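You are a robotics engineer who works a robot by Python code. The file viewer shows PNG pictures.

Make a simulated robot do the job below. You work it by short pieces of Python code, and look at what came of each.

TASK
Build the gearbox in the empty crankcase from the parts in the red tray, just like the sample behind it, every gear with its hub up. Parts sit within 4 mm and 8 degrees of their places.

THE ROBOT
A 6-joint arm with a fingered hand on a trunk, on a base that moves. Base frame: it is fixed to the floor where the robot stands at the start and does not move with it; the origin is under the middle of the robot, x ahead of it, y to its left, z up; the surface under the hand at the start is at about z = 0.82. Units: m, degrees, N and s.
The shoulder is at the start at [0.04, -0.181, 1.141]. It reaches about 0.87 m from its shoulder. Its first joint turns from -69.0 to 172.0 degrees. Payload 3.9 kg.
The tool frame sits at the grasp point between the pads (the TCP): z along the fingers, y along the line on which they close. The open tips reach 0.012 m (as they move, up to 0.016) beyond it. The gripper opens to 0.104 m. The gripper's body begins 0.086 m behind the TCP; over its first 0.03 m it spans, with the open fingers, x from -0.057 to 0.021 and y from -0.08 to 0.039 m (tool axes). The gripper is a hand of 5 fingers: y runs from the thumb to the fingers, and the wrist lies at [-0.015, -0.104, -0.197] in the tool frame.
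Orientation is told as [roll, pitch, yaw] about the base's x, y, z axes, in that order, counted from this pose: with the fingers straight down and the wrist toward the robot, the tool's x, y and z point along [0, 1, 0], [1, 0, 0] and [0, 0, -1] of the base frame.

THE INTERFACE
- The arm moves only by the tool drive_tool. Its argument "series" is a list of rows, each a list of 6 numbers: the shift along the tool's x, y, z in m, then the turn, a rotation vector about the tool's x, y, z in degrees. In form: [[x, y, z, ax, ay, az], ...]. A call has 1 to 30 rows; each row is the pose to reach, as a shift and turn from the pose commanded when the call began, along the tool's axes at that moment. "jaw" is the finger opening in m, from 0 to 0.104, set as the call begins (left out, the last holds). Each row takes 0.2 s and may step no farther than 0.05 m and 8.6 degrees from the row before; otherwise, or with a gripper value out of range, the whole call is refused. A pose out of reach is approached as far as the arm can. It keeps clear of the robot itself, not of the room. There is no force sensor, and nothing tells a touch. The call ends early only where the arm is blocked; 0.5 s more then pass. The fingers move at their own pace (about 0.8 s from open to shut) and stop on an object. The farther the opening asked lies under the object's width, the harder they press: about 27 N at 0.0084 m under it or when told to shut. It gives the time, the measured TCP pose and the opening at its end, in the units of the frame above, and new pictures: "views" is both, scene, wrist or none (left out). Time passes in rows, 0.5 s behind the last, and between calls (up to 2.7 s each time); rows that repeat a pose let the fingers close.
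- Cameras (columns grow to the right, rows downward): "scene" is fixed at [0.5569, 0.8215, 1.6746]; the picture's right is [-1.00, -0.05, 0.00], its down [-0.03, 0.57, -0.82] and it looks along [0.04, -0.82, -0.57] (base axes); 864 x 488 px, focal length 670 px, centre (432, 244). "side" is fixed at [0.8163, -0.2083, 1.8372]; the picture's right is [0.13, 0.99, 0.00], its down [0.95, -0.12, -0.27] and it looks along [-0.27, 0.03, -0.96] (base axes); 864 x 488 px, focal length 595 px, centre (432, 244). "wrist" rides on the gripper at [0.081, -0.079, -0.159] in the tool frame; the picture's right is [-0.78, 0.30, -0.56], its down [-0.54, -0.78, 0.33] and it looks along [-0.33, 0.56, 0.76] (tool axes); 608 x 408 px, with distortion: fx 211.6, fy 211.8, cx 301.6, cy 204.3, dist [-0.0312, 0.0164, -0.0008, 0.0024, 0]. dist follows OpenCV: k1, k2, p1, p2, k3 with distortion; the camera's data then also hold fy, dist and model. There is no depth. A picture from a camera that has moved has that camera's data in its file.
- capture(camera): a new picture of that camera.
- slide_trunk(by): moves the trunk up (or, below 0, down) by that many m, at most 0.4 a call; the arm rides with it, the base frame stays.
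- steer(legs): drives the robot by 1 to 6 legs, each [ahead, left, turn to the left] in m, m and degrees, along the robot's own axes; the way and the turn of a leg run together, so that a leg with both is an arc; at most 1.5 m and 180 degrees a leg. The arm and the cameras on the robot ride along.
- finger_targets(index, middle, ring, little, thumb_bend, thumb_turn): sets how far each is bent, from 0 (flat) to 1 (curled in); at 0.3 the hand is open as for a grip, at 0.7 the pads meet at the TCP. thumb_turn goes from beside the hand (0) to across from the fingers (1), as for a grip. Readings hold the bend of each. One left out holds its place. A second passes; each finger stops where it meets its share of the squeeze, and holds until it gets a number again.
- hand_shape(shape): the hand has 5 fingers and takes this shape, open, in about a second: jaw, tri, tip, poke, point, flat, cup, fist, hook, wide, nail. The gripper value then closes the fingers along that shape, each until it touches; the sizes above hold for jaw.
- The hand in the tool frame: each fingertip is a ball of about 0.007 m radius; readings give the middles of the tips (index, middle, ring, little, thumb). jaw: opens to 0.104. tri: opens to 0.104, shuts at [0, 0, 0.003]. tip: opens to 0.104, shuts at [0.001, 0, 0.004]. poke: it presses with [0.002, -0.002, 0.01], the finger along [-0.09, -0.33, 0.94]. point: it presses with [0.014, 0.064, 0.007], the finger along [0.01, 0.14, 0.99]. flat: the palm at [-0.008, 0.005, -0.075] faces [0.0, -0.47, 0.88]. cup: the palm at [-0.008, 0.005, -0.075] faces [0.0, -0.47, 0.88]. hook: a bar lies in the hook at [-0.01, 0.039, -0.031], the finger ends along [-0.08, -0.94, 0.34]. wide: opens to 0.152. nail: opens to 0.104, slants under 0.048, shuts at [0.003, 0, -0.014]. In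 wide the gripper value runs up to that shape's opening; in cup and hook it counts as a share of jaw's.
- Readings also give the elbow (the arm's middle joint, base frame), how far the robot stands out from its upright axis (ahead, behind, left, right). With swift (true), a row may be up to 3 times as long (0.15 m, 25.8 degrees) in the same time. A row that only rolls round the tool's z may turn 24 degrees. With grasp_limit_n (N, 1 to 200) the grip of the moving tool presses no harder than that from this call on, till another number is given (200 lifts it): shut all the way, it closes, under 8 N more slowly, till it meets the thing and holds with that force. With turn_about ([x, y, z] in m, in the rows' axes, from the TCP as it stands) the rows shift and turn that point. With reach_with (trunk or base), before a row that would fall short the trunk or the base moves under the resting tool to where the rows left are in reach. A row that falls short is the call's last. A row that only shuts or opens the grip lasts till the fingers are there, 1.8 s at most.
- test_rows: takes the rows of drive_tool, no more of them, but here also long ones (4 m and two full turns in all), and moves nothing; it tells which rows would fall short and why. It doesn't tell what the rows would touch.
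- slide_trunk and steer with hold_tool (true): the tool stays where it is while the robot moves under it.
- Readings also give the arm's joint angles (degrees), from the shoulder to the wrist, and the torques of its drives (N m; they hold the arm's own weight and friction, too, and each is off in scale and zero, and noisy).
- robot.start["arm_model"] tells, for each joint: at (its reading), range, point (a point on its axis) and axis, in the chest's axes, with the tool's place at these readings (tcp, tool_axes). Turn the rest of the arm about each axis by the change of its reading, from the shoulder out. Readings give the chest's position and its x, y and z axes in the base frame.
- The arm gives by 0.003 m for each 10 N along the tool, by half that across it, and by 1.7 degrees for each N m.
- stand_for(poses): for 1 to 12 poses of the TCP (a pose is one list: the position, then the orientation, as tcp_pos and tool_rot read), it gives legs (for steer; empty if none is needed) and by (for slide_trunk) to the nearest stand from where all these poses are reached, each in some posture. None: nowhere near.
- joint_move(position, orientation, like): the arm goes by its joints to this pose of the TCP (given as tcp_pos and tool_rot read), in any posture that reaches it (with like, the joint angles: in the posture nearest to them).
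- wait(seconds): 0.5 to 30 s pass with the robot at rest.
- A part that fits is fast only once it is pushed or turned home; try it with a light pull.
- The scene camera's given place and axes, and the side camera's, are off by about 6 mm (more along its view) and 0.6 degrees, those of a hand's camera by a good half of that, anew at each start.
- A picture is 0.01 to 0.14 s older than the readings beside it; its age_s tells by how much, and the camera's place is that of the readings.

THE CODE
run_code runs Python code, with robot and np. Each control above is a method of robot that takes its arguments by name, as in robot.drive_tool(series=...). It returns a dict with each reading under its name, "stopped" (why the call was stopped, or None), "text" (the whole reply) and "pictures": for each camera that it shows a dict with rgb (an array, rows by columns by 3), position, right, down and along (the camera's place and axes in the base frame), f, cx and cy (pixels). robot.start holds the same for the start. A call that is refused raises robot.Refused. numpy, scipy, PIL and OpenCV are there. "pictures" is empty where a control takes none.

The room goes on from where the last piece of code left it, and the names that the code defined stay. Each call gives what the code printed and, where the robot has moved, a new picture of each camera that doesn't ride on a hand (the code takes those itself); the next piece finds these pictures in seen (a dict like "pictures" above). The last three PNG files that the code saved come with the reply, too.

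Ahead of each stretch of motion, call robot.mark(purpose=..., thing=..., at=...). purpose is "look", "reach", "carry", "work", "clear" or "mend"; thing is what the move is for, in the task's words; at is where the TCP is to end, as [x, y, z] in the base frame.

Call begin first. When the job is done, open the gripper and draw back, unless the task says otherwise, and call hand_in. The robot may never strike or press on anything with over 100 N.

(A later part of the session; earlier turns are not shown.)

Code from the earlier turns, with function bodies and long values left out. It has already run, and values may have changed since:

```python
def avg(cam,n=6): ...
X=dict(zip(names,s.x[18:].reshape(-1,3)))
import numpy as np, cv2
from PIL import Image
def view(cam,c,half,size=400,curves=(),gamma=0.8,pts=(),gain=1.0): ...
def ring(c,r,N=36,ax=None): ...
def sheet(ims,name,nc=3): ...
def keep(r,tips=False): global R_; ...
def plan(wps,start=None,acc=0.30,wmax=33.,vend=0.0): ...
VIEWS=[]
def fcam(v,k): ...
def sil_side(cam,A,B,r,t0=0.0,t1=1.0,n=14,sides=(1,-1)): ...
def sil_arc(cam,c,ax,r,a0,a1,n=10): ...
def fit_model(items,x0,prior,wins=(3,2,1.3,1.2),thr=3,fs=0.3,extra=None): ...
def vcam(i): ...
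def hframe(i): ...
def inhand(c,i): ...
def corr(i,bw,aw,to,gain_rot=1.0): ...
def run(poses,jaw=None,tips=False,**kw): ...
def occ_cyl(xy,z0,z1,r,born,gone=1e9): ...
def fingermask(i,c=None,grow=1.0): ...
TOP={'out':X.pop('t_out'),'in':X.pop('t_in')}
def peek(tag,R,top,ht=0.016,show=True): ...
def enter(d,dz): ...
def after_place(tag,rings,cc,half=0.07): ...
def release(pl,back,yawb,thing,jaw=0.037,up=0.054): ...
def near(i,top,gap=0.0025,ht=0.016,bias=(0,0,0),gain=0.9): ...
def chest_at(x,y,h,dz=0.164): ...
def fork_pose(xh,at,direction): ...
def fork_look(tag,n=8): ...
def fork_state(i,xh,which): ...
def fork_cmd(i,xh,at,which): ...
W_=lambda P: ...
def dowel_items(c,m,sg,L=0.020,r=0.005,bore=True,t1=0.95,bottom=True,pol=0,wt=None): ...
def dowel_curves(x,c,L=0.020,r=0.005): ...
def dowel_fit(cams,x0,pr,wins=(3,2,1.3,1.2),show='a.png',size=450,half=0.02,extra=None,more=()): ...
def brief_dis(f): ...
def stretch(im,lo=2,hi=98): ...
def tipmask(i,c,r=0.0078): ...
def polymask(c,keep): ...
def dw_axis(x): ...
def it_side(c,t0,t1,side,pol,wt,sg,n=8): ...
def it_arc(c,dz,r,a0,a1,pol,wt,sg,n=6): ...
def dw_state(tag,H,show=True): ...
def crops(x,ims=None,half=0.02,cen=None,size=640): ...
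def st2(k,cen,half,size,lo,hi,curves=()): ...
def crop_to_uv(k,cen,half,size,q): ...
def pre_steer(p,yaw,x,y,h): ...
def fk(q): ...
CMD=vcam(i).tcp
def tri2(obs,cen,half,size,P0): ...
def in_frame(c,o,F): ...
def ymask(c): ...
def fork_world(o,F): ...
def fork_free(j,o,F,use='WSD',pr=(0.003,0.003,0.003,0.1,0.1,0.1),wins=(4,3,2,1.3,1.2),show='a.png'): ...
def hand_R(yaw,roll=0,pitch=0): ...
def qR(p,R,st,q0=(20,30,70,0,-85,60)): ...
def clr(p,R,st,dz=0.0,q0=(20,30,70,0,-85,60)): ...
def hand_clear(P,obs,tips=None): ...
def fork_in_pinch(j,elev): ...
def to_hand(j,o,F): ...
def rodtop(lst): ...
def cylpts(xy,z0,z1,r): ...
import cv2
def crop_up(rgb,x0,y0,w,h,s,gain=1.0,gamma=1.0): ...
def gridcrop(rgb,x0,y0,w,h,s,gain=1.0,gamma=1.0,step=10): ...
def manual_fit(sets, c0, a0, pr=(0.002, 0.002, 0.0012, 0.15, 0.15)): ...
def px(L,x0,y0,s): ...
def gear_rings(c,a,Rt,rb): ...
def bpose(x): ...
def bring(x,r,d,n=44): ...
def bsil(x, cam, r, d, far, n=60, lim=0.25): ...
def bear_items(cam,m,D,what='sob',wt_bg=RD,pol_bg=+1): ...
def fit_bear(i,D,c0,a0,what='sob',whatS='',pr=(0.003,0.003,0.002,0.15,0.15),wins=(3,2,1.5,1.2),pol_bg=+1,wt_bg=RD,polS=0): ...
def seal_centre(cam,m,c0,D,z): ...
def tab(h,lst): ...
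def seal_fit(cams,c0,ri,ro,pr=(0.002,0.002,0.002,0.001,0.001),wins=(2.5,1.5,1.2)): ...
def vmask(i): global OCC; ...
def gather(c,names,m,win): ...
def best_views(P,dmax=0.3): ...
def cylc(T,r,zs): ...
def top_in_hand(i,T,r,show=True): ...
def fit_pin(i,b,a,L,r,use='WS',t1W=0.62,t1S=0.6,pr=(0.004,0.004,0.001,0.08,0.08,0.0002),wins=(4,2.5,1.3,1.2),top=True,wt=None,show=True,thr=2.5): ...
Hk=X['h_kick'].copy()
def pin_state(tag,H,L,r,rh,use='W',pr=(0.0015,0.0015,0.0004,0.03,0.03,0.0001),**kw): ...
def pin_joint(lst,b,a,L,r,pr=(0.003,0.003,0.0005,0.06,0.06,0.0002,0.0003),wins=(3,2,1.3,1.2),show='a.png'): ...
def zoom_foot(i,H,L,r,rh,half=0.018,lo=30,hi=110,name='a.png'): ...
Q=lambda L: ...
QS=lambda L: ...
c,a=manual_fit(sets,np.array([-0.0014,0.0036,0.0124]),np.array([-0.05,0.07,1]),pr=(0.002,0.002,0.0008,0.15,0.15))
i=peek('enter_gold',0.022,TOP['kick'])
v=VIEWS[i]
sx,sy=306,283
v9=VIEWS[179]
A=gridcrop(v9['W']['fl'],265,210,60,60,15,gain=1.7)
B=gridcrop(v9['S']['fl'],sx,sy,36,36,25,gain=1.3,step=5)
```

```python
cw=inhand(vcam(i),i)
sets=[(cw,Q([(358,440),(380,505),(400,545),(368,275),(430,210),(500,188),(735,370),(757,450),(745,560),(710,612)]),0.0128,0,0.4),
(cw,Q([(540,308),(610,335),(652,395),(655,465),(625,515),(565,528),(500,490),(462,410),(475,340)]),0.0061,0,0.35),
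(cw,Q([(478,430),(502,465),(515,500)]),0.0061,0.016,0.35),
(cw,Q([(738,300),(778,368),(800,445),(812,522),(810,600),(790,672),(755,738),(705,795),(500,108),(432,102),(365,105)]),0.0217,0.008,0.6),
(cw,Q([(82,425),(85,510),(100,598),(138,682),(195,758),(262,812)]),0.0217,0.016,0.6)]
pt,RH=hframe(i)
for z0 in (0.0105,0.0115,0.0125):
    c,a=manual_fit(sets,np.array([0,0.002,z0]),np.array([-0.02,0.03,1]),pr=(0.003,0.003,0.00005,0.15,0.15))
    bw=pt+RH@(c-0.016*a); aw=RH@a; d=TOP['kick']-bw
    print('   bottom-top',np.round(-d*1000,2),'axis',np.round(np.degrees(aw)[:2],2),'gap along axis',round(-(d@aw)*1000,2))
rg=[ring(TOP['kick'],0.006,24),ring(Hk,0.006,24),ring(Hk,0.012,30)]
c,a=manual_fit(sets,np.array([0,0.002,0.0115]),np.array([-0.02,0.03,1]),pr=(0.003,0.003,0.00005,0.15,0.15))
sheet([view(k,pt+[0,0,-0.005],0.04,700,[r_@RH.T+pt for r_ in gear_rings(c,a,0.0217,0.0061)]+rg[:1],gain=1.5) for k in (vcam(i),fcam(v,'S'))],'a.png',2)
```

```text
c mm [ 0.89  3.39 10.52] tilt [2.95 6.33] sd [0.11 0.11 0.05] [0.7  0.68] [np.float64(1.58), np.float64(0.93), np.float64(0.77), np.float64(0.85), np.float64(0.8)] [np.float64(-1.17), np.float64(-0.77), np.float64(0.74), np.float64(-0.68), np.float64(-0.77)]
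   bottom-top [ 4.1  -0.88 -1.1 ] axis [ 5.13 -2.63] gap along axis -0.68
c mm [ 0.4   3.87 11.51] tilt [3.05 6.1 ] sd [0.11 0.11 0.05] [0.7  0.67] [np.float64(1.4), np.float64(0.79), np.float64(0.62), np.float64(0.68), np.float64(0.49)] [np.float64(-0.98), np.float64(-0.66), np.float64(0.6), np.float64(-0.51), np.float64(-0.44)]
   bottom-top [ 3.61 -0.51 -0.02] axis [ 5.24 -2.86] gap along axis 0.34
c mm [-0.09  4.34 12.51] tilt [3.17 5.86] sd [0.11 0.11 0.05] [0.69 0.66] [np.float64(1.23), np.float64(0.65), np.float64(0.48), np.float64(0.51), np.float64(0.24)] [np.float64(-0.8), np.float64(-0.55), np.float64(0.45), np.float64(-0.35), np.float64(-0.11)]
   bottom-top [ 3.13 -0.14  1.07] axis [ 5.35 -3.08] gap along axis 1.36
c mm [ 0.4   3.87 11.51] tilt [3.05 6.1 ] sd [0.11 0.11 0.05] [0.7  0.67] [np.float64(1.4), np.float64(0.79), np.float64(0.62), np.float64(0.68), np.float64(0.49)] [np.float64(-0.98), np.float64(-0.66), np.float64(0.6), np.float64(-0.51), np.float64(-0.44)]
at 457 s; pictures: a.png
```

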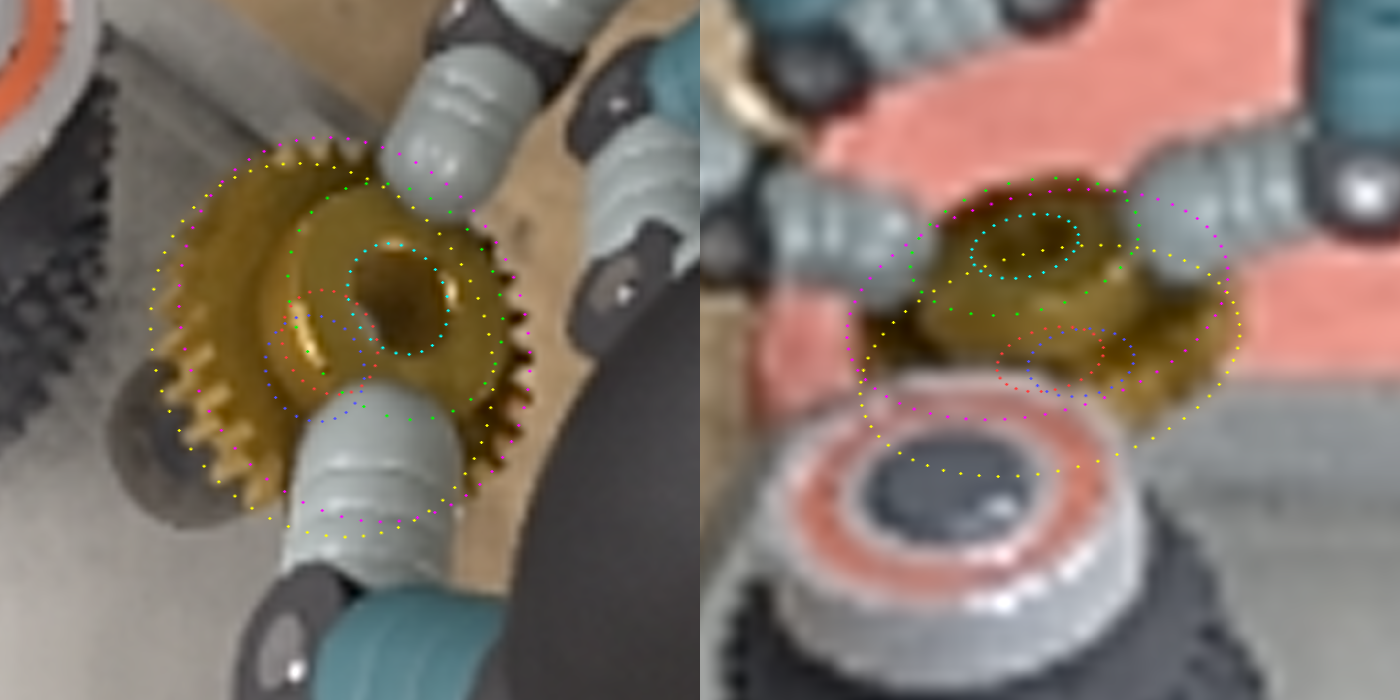

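```python
robot.mark(purpose='mend',thing='brass kick gear',at=[0.7905,-0.087,0.916])
p,R=CMD
run([(np.array([p[0],p[1],z]),R) for z in (0.909,0.913,0.916)])
i=peek('up_gold',0.022,TOP['kick']); v=VIEWS[i]; v['S']=avg('scene',10); print(R_['fingertips'])
A=gridcrop(v['W']['fl'],265,210,60,60,15,gain=1.7)
B=gridcrop(v['S']['fl'],sx,sy,36,36,25,gain=1.3,step=5)
Image.fromarray(np.hstack([A,B])).save('a.png')
```

```text
t 458.2 tcp [0.792, -0.089, 0.9154] [8.9, 2.5, 0.7] w 0.0172 stop None q [42.8, 20.1, 53.8, 10.9, -62.3, 22.0] base [0.0263, -0.0355, 30.6] chest z 1.3072
  off cmd mm [ 0.2 -3.  -0.6] deg [ 0.05 -0.12  0.28]
  view 181 up_gold settled [ 0.7931 -0.0895  0.9148] [8.88 2.51 0.56] off cmd mm [ 1.3 -3.5 -1.2]
  real [ 0.7925 -0.0885  0.9147] -cmd mm [ 0.7 -2.5 -1.3] bottom-top mm [ 1.33 -1.66  3.88] axis [0.  0.2] torq [19.63, 5.94, -0.59, 7.95, -1.07, 0.79, 0.13]
[[0.0018, 0.0169, -0.0118], [-0.0094, -0.0022, -0.0591], [-0.0252, -0.0043, -0.0662], [-0.0372, -0.0047, -0.0694], [0.001, -0.0194, -0.0136]]
at 458 s; pictures: scene, side, b.png, a.png
```

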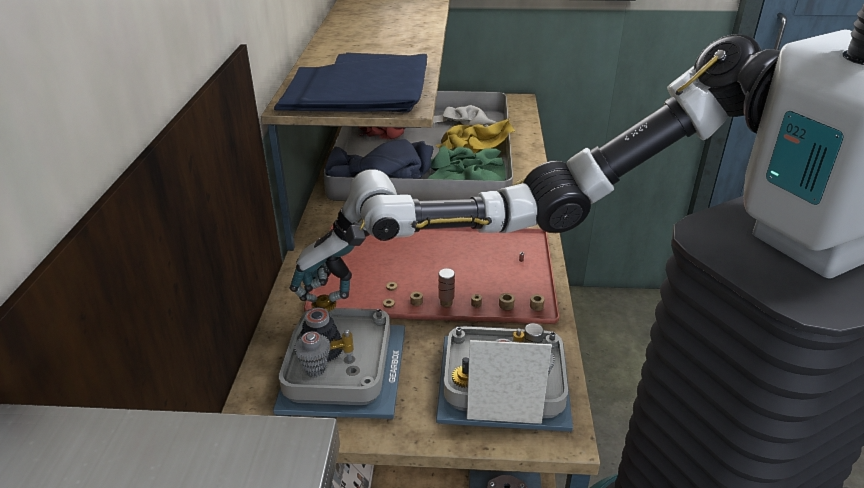

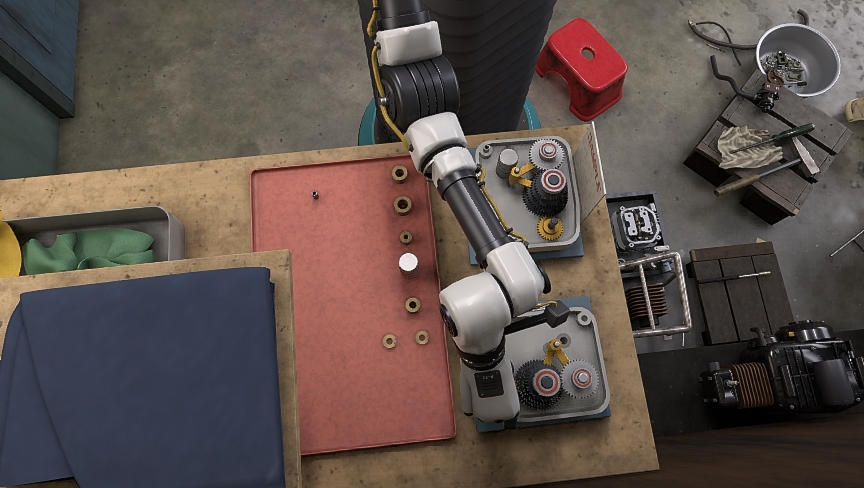

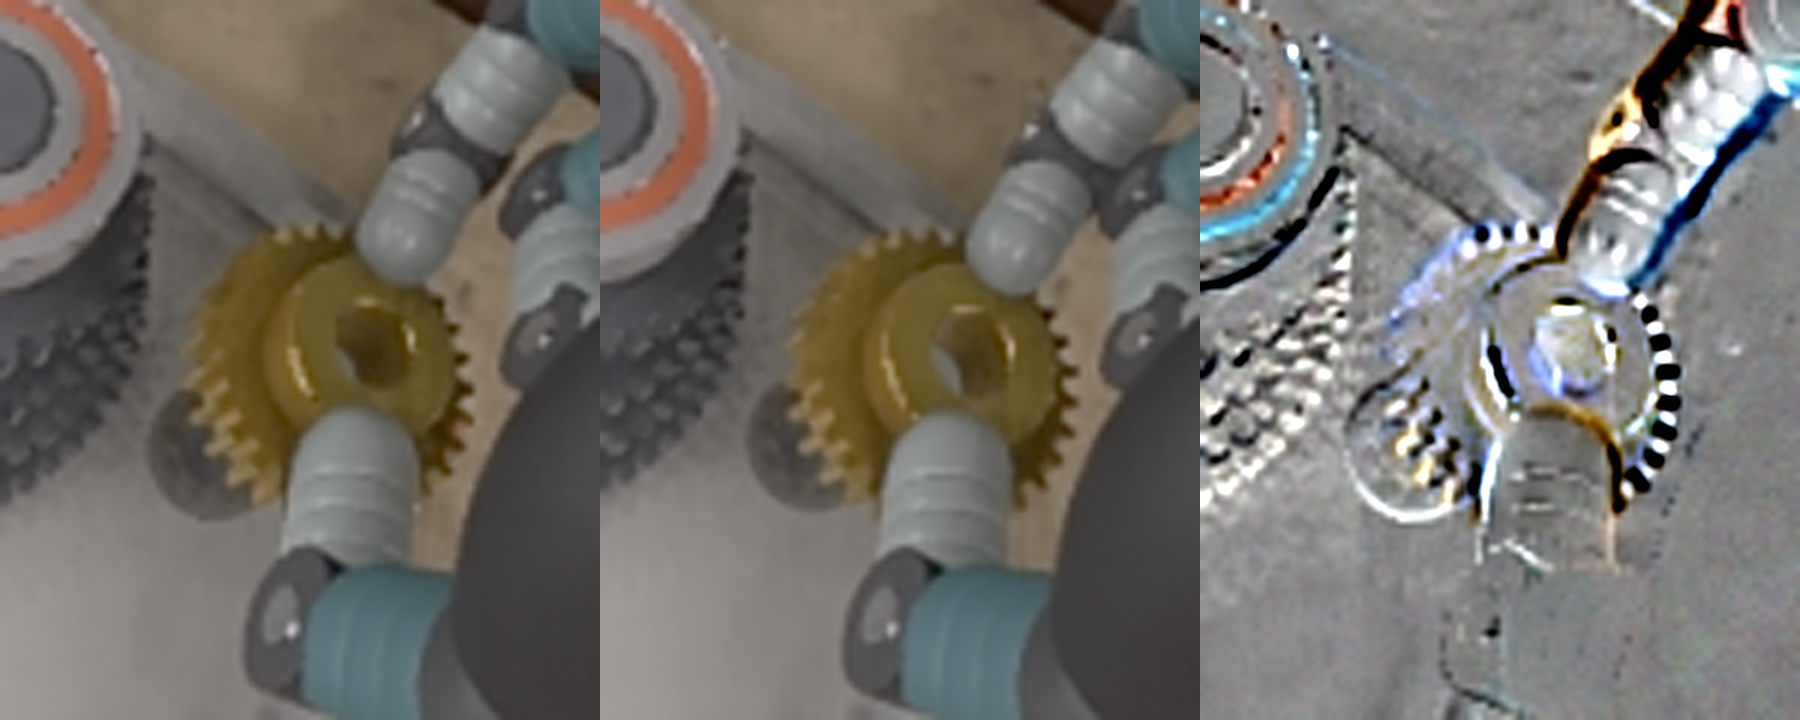

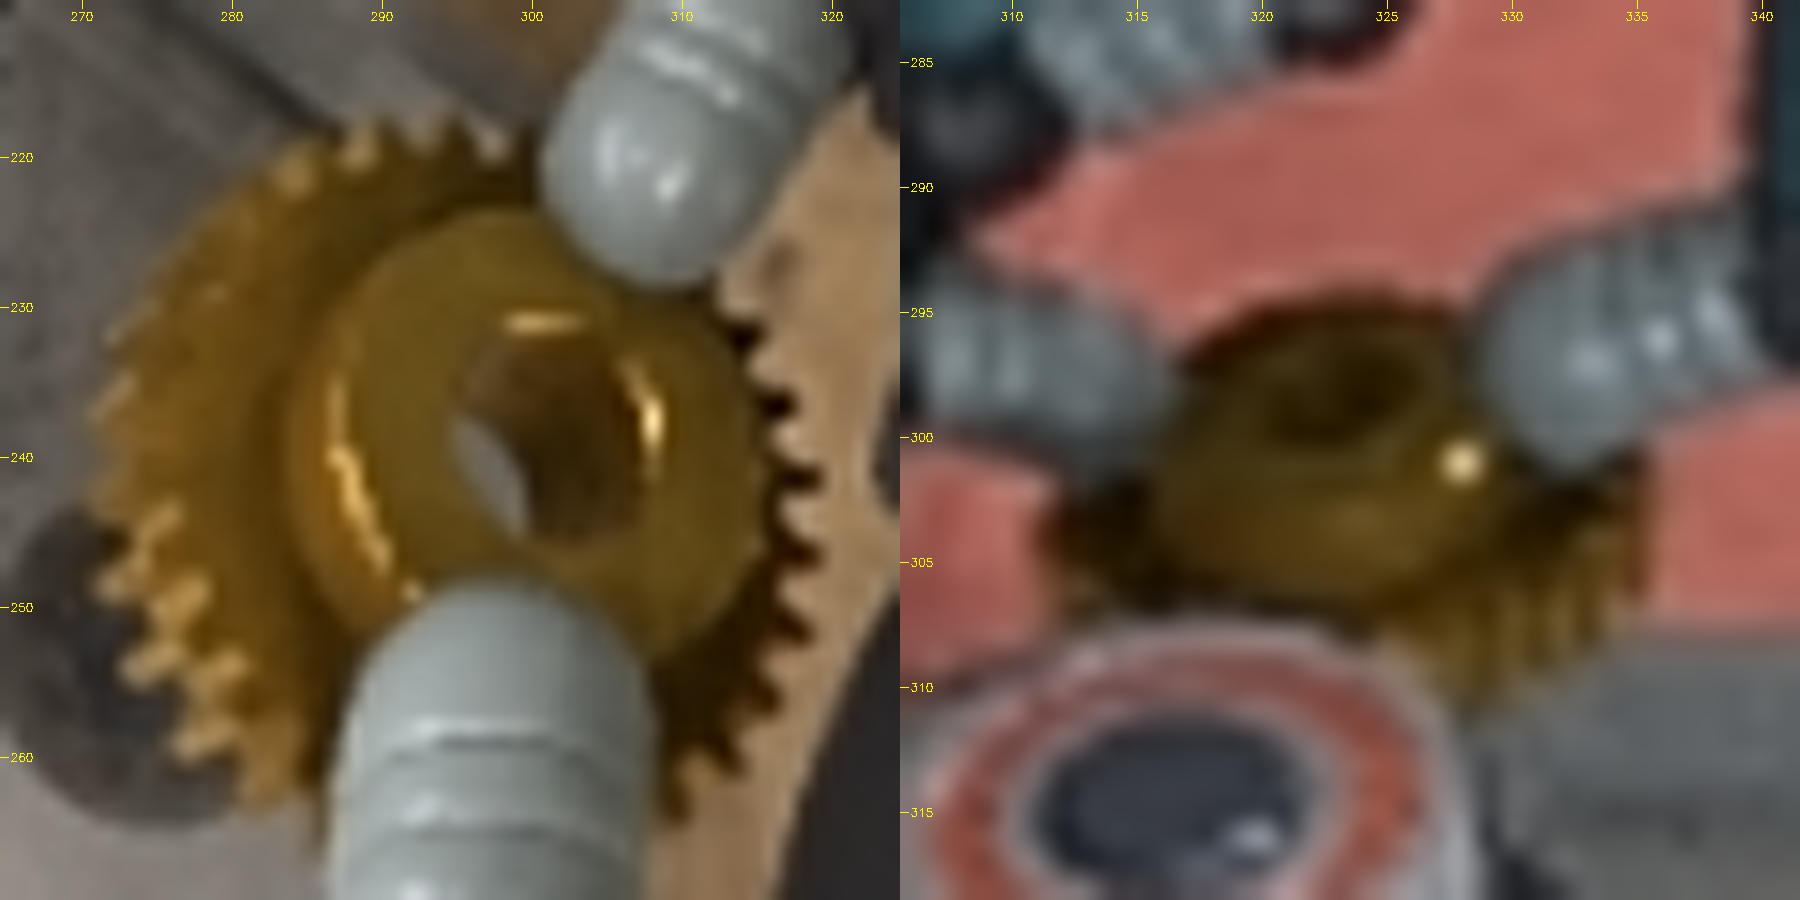

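```python
cw=inhand(vcam(i),i)
sets=[(cw,Q([(338,400),(342,460),(355,505),(380,555),(410,592),(420,235),(500,207),(735,370),(762,470),(745,575),(690,645)]),0.013,0,0.4),
(cw,Q([(545,323),(620,352),(652,415),(653,475),(622,535),(555,548),(490,510),(452,435),(470,365)]),0.0063,0,0.35),
(cw,Q([(468,418),(500,448),(523,490),(530,530)]),0.0061,0.016,0.35),
(cw,Q([(762,325),(797,402),(822,475),(825,555),(812,632),(785,700),(748,772),(688,825),(530,125),(455,118),(385,118)]),0.022,0.008,0.6),
(cw,Q([(88,415),(88,510),(97,595),(122,680),(175,755),(247,808)]),0.022,0.016,0.6)]
pt,RH=hframe(i)
for z0,s_ in ((0.011,0.002),(0.0105,0.00005),(0.0115,0.00005),(0.011,0.00005)):
    c,a=manual_fit(sets,np.array([0,0.002,z0]),np.array([-0.02,0.1,1]),pr=(0.003,0.003,s_,0.15,0.15))
    bw=pt+RH@(c-0.016*a); aw=RH@a
    print('   bottom-top',np.round((bw-TOP['kick'])*1000,2),'axis',np.round(np.degrees(aw)[:2],2))
rg=[ring(TOP['kick'],0.006,24),ring(Hk,0.006,24),ring(Hk,0.012,30)]
sheet([view(k,pt+[0,0,-0.012],0.04,700,[r_@RH.T+pt for r_ in gear_rings(c,a,0.022,0.0061)]+rg,gain=1.5) for k in (vcam(i),fcam(v,'S'))],'a.png',2)
```

```text
c mm [-0.89  3.82 11.94] tilt [0.23 7.61] sd [0.34 0.34 0.68] [0.64 0.65] [np.float64(0.67), np.float64(0.53), np.float64(0.32), np.float64(0.46), np.float64(0.66)] [np.float64(-0.38), np.float64(-0.17), np.float64(-0.17), np.float64(0.2), np.float64(0.27)]
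   bottom-top [ 1.56 -1.44  2.68] axis [ 2.73 -1.3 ]
c mm [-0.2   3.14 10.51] tilt [0.03 7.93] sd [0.11 0.11 0.05] [0.64 0.64] [np.float64(0.88), np.float64(0.66), np.float64(0.32), np.float64(0.47), np.float64(0.63)] [np.float64(-0.62), np.float64(-0.33), np.float64(-0.0), np.float64(-0.05), np.float64(-0.22)]
   bottom-top [ 2.24 -1.97  1.13] axis [ 2.53 -0.99]
c mm [-0.68  3.62 11.5 ] tilt [0.17 7.71] sd [0.11 0.11 0.05] [0.64 0.63] [np.float64(0.73), np.float64(0.56), np.float64(0.31), np.float64(0.45), np.float64(0.61)] [np.float64(-0.46), np.float64(-0.22), np.float64(-0.12), np.float64(0.13), np.float64(0.12)]
   bottom-top [ 1.77 -1.6   2.21] axis [ 2.67 -1.21]
c mm [-0.44  3.38 11.01] tilt [0.1  7.82] sd [0.11 0.11 0.05] [0.64 0.64] [np.float64(0.8), np.float64(0.61), np.float64(0.31), np.float64(0.45), np.float64(0.6)] [np.float64(-0.54), np.float64(-0.28), np.float64(-0.06), np.float64(0.04), np.float64(-0.05)]
   bottom-top [ 2.   -1.79  1.67] axis [ 2.6 -1.1]
at 458 s; pictures: a.png
```

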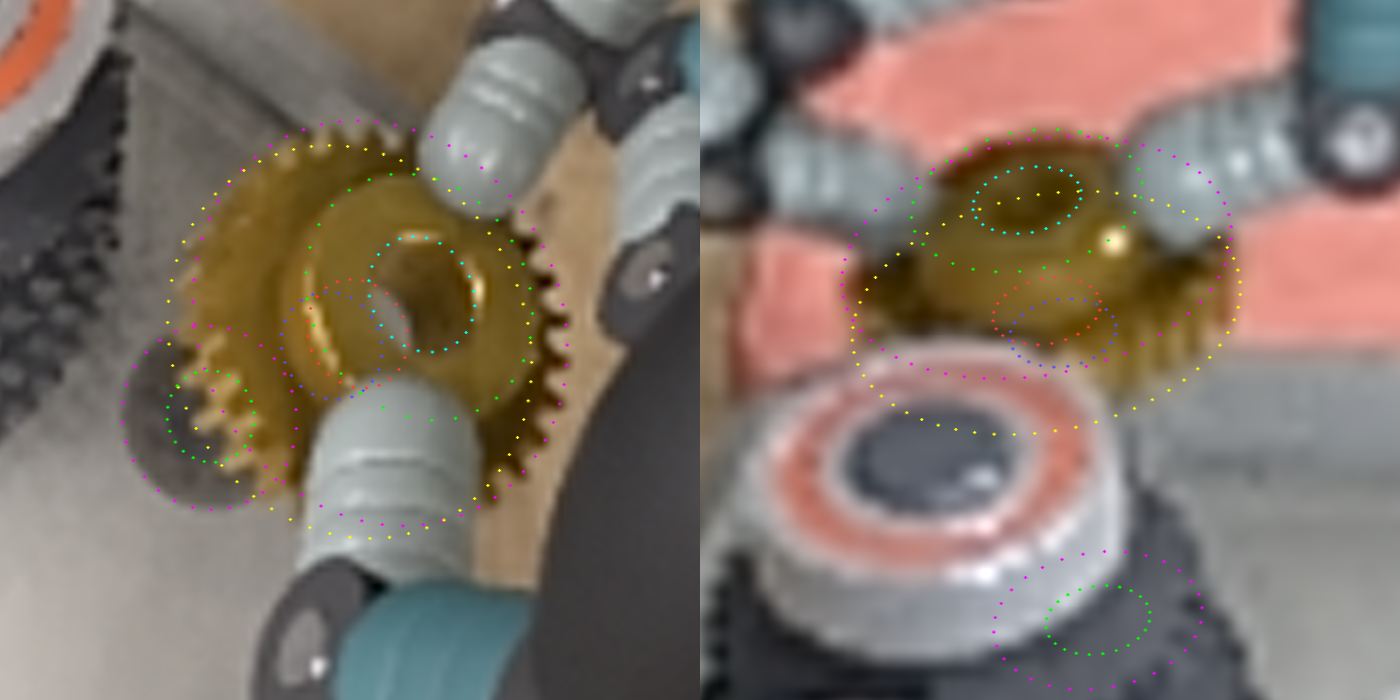

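```python
gb=np.array([-0.00058,0.00352,0.0113]); ga=a
bw=pt+RH@(gb-0.016*ga)
pc,Rc=corr(i,bw,RH@ga,bw+[-0.0011,0.0013,0.0],0.9); print(pc-CMD[0])
run([((CMD[0]+pc)/2+[0,0,0.0005],Rc),(pc,Rc)])
i=peek('near_gold2',0.022,TOP['kick'])
```

```text
[-0.0013  0.0014  0.0001]
t 459.0 tcp [0.7908, -0.0869, 0.9163] [8.0, 0.5, 0.6] w 0.0171 stop None q [41.1, 19.5, 56.3, 8.8, -61.5, 22.9] base [0.0263, -0.0355, 30.6] chest z 1.3073
  off cmd mm [ 0.3 -2.3  0.2] deg [0.15 0.21 0.21]
  view 182 near_gold2 settled [ 0.7921 -0.0862  0.9156] [7.99 0.66 0.59] off cmd mm [ 1.6 -1.6 -0.5]
  real [ 0.7913 -0.0869  0.9156] -cmd mm [ 0.8 -2.3 -0.5] bottom-top mm [ 0.85 -0.15  2.78] axis [ 0.7 -0.2] torq [20.37, 5.73, -0.68, 7.56, -1.14, 0.98, 0.04]
at 459 s; pictures: scene, side, b.png
```

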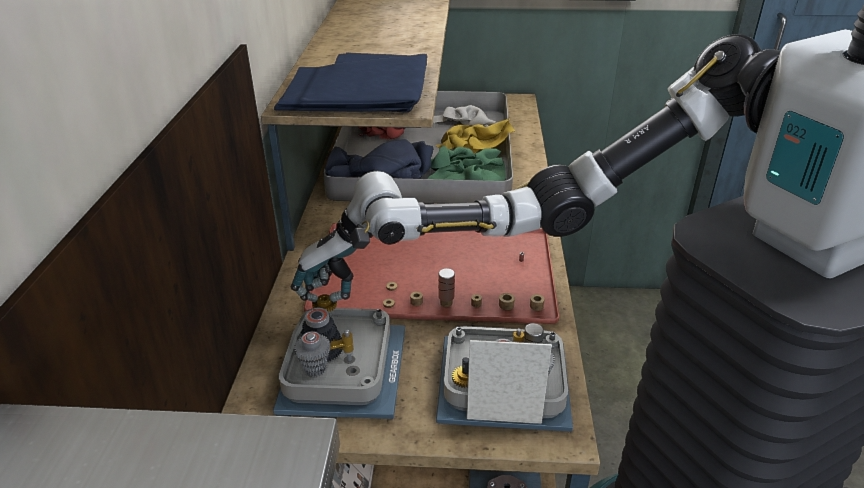

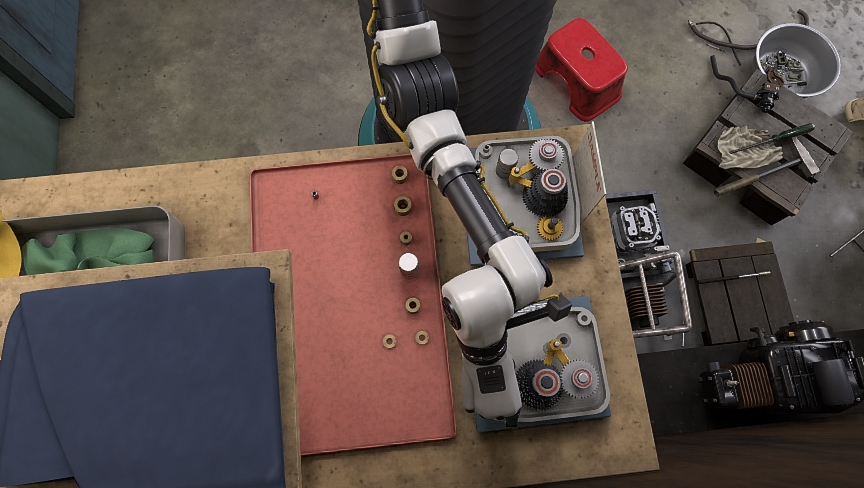

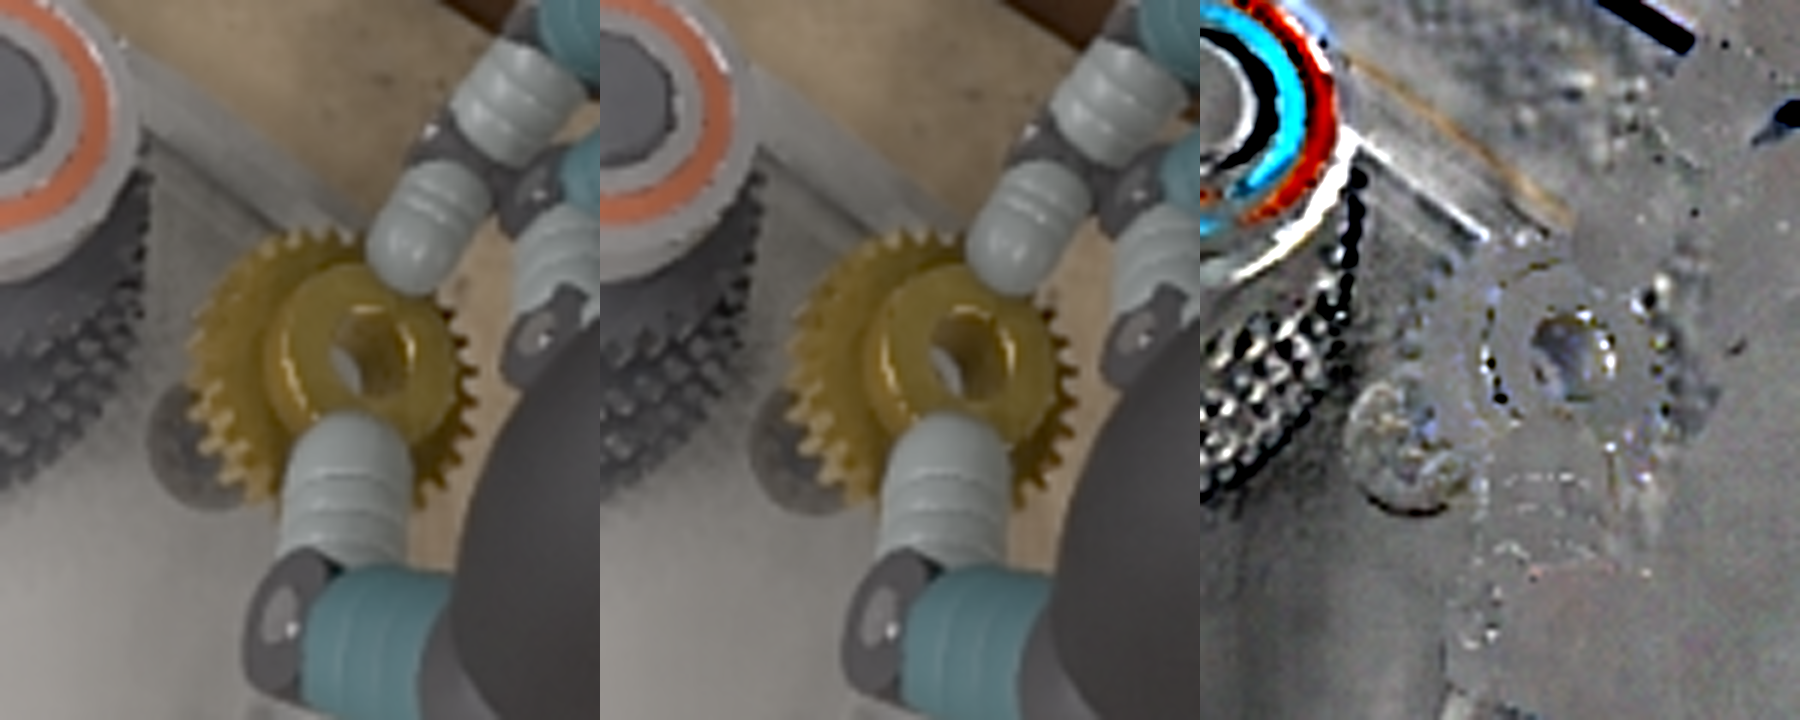

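```python
robot.mark(purpose='carry',thing='brass kick gear',at=[0.7905,-0.087,0.884])
p,R=CMD
run([(p+[-0.0008,0,-z],R) for z in (0.001,0.0028,0.0045,0.0062)])
i=peek('enter_gold2',0.022,TOP['kick'])
```

```text
t 460.0 tcp [0.7895, -0.0864, 0.9108] [8.0, 0.5, 0.6] w 0.0171 stop None q [40.7, 19.3, 55.9, 8.7, -60.6, 23.0] base [0.0263, -0.0355, 30.6] chest z 1.3073
  off cmd mm [-0.2 -1.8  0.9] deg [0.15 0.21 0.21]
  view 183 enter_gold2 settled [ 0.7903 -0.0862  0.9093] [7.99 0.68 0.5 ] off cmd mm [ 0.5 -1.6 -0.5]
  real [ 0.79   -0.0862  0.9096] -cmd mm [ 0.3 -1.6 -0.3] bottom-top mm [-0.44  0.58 -3.25] axis [ 0.7 -0.2] torq [20.35, 6.31, -0.53, 7.91, -0.99, 0.97, 0.01]
at 460 s; pictures: scene, side, b.png
```

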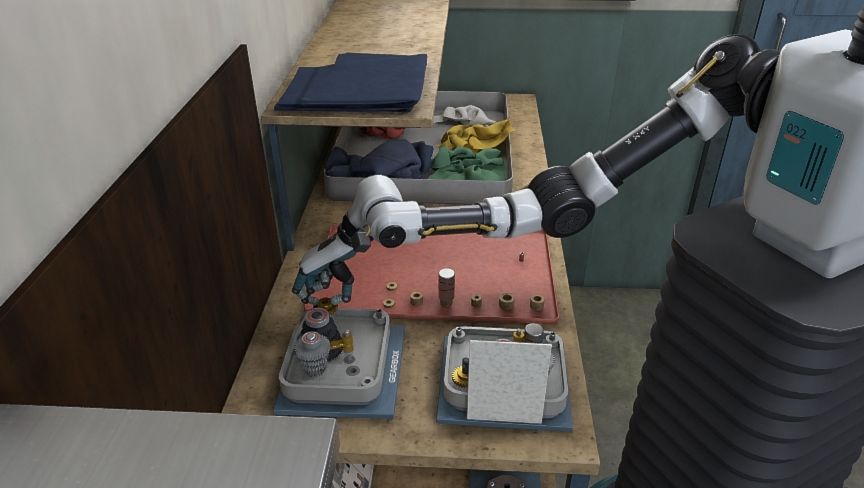

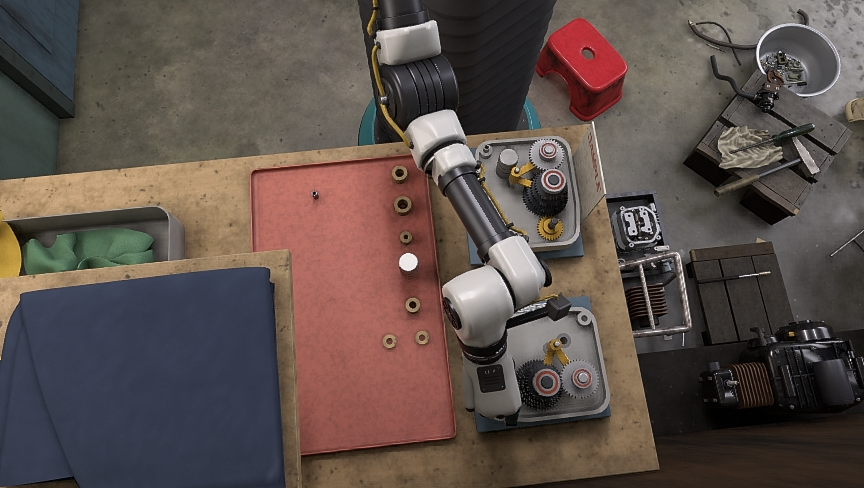

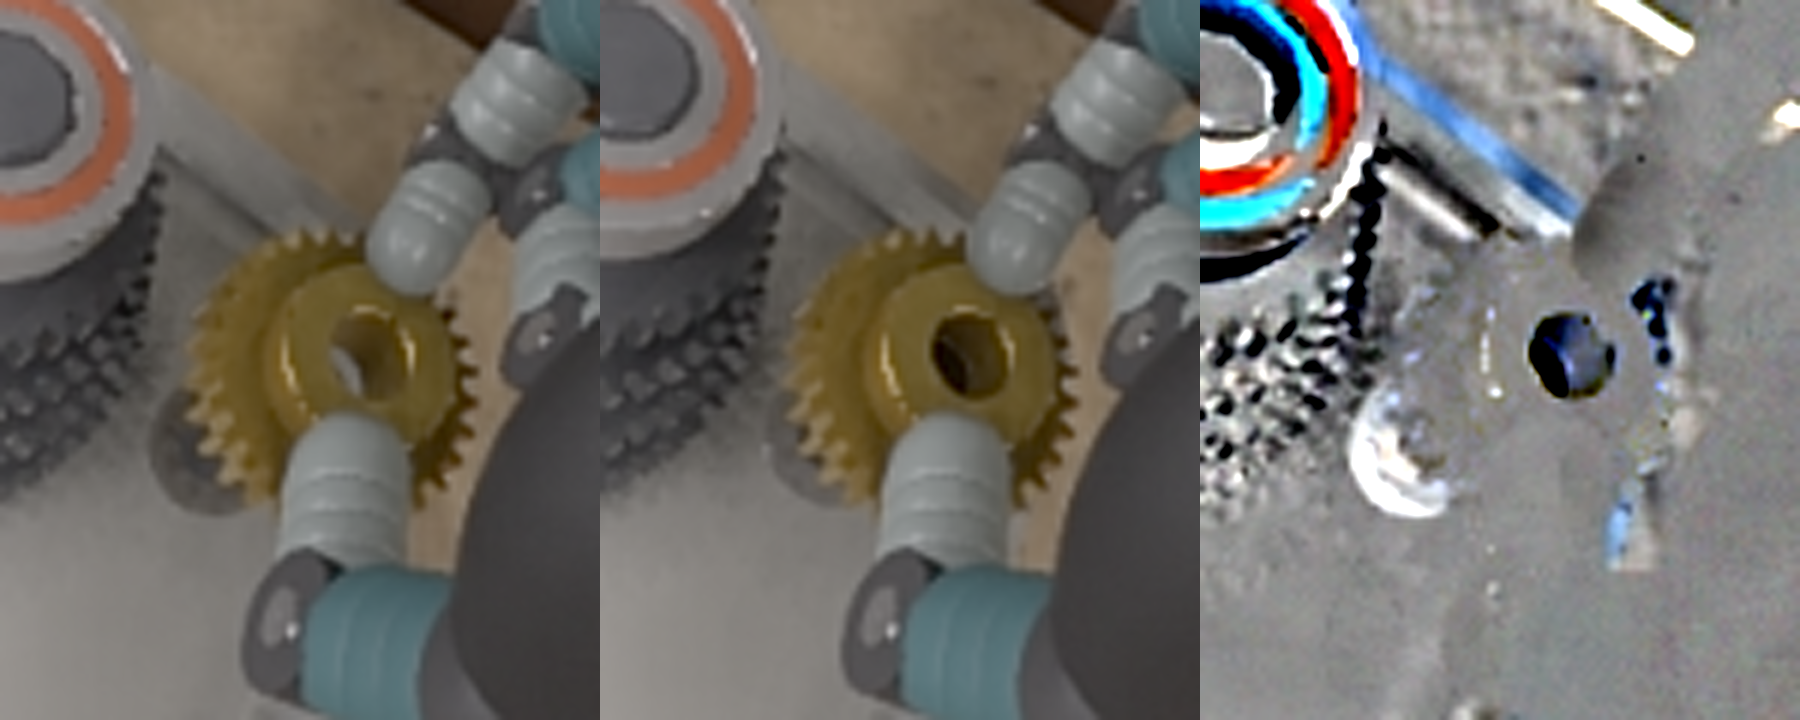

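```python
p,R=CMD
run(plan([(np.array([p[0]+0.0002,p[1]-0.0007,0.8855]),R,0.04)]))
i=peek('low_gold',0.022,TOP['kick'],show=False)
back=np.array([0.772,-0.11,0.955])
release(None,back,-8,'brass kick gear',jaw=0.037,up=0.045)
occ_cyl(Hk[:2],0.865,0.8815,0.0225,len(VIEWS))
c0=np.array([Hk[0],Hk[1],0.8813])
i=after_place('placed_gold',[ring(c0,0.013,24),ring(c0-[0,0,0.008],0.022,40),ring(TOP['kick'],0.006,16)],c0+[0,0,0.005],half=0.05)
```

```text
t 461.1 tcp [0.7903, -0.0869, 0.8864] [8.1, 0.2, 0.7] w 0.0171 stop None q [40.7, 18.8, 51.2, 8.4, -55.7, 22.6] base [0.0263, -0.0355, 30.6] chest z 1.3073
  off cmd mm [ 0.4 -1.6  0.9] deg [ 0.26 -0.09  0.31]
  view 184 low_gold settled [ 0.7909 -0.087   0.8848] [8.06 0.23 0.63] off cmd mm [ 1.  -1.7 -0.7]
  real [ 0.7913 -0.0869  0.8846] -cmd mm [ 1.4 -1.5 -0.9] bottom-top mm [  0.9   -0.05 -28.25] axis [ 0.2 -0.4] torq [19.44, 6.23, -0.63, 8.37, -1.11, 1.0, 0.04]
t 463.9 tcp [0.7708, -0.1128, 0.9572] [0.4, -0.2, -8.0] w 0.0371 stop None q [38.4, 18.6, 67.4, -3.6, -74.1, 31.2] base [0.0263, -0.0355, 30.6] chest z 1.308
bend [0.67, 0.93, 0.95, 0.96, 0.46, 1.0] tips [[0.0023, 0.0261, -0.0145], [-0.0091, -0.003, -0.0472], [-0.0256, -0.0075, -0.0558], [-0.0364, -0.0073, -0.0631], [0.0018, -0.0264, -0.0155]]
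  off cmd mm [-1.2 -2.8  2.2] deg [ 0.37 -0.25  0.  ]
  view 185 placed_gold settled [ 0.7707 -0.1106  0.9567] [ 0.45 -0.04 -8.03] off cmd mm [-1.3 -0.6  1.7]
  pnp 185 mm [ 0.51 -1.22 -0.7 ] deg [-0.07  0.09 -0.02] sd [0.16 0.07 0.16] {'h_drum': (32, 0.14), 'ringA': (32, 0.09), 'ringB': (32, 0.07), 'bLp': (32, 0.14), 'bSp': (30, 0.36)}
at 464 s; pictures: scene, side, a.png
```

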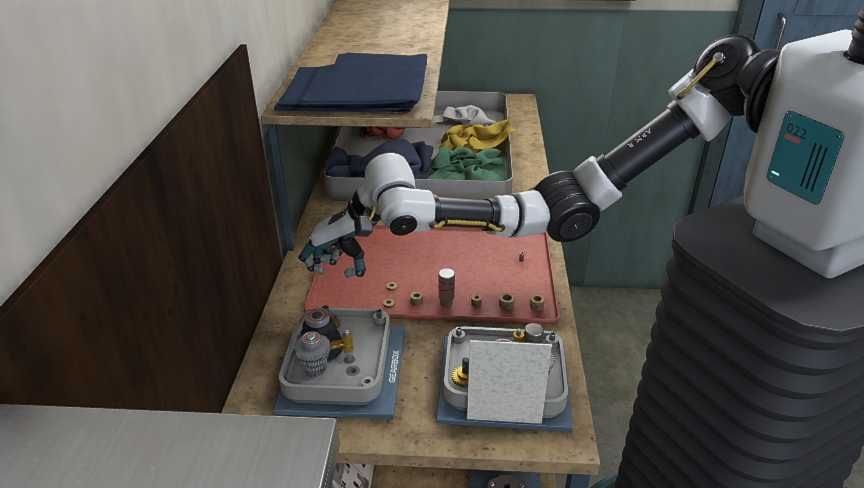

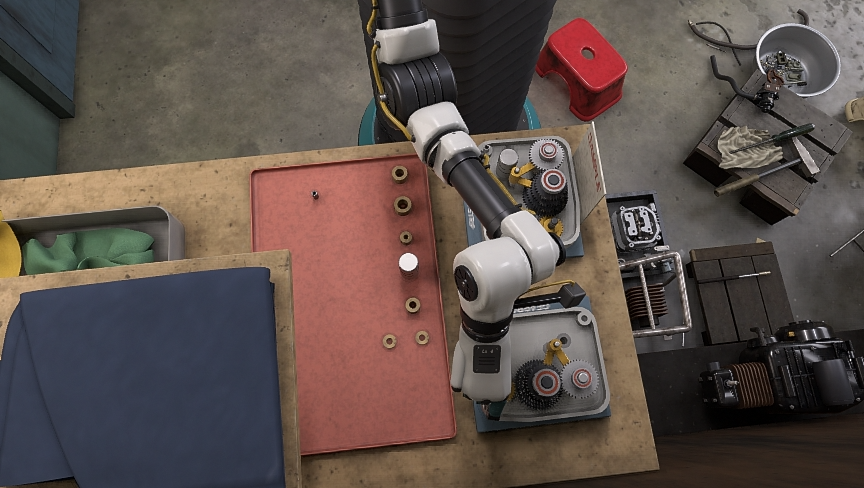

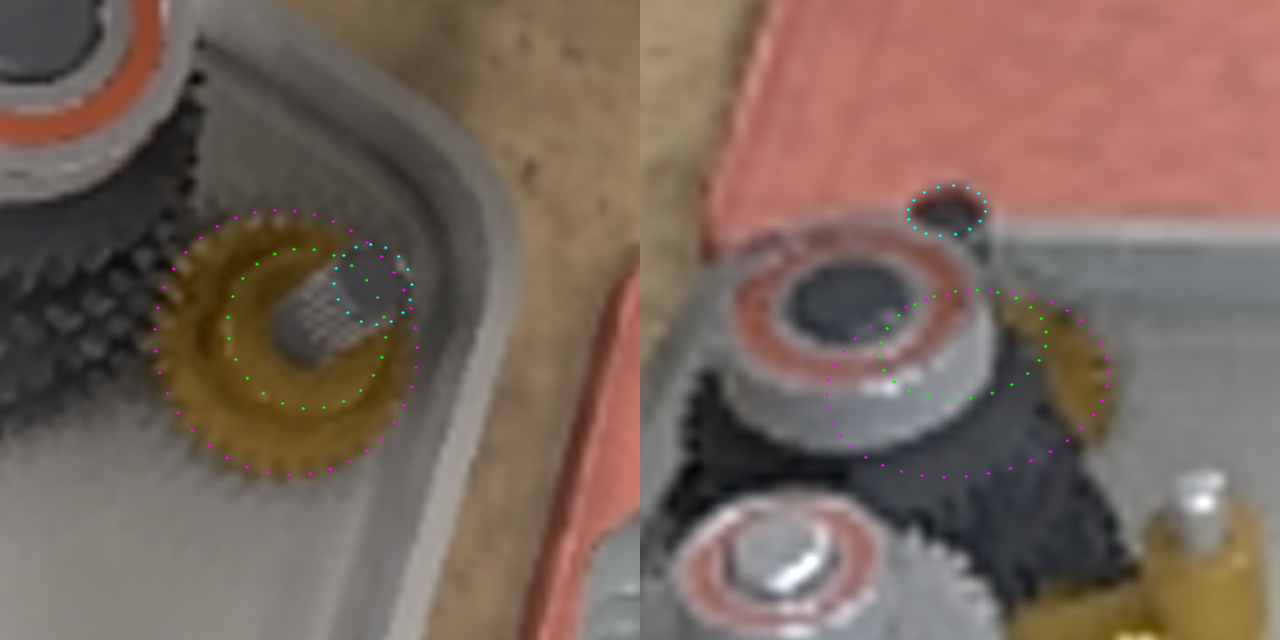

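```python
Dm=X['drum_top']
it=[]
for j in (67,70,96,144,146,52,112):
    c=vcam(j); it.append((c,fingermask(j),lambda x,c: sil_arc(c,np.array(x[:3])-[0,0,0.0006],[0,0,1.],x[3],85,275,16),0,None,0.3))
for j in (67,70,52):
    c=vcam(j); it.append((c,fingermask(j),lambda x,c: sil_side(c,np.array([x[0],x[1],0.846]),np.array([x[0],x[1],0.895]),x[3],0,1,12),0,None,0.4))
x,sd,st,E=fit_model(it,[Dm[0],Dm[1],0.8978,0.016],[0.002,0.002,0.002,0.0005],wins=(2.5,1.5,1.2),thr=2.5); print(x,np.round(sd*1000,2),st)
DT=x[:3].copy(); RDm=x[3]
def unwrap(cam,T,r,z0,z1,w=720,h=150):
    th=np.radians(np.linspace(-180,180,w,endpoint=False)); zs=np.linspace(z1,z0,h); TH,Z=np.meshgrid(th,zs)
    Pn=np.stack([T[0]+r*np.cos(TH),T[1]+r*np.sin(TH),Z],-1); uv=cam.proj(Pn.reshape(-1,3)).reshape(h,w,2).astype(np.float32)
    im=cv2.remap(np.asarray(cam.img,np.float32),uv[...,0],uv[...,1],cv2.INTER_CUBIC,borderValue=0)
    d=cam.pos-Pn; vis=(d[...,0]*np.cos(TH)+d[...,1]*np.sin(TH))/np.linalg.norm(d,axis=2)>0.1
    im=np.clip(im*1.4,0,255)*vis[...,None]; return im.astype(np.uint8)
rows=[unwrap(c,DT,RDm,DT[2]-0.06,DT[2]) for c in (fcam(VIEWS[185],'S'),vcam(67),vcam(52),vcam(169),vcam(178),vcam(44))]
md=X['m_drum']
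rows2=[unwrap(c,md,RDm,md[2]-0.06,md[2]) for c in (vcam(2),vcam(3),vcam(13),vcam(12),vcam(16),fcam(VIEWS[0],'D'))]
im=np.hstack([np.vstack(rows),np.vstack(rows2)])
for k in range(0,1440,90): cv2.line(im,(k,0),(k,900),(255,255,0) if k%360 else (0,255,0),1)
Image.fromarray(im).save('a.png')
```

```text
[ 0.5749 -0.2063  0.8987  0.0156] [0.04 0.03 0.08 0.03] [(12, 0.42), (12, 0.66), (16, 0.56), (14, 0.61), (15, 0.46), (16, 0.33), (15, 0.55), (20, 0.54), (19, 0.47), (18, 0.52)]
at 464 s; pictures: a.png
```

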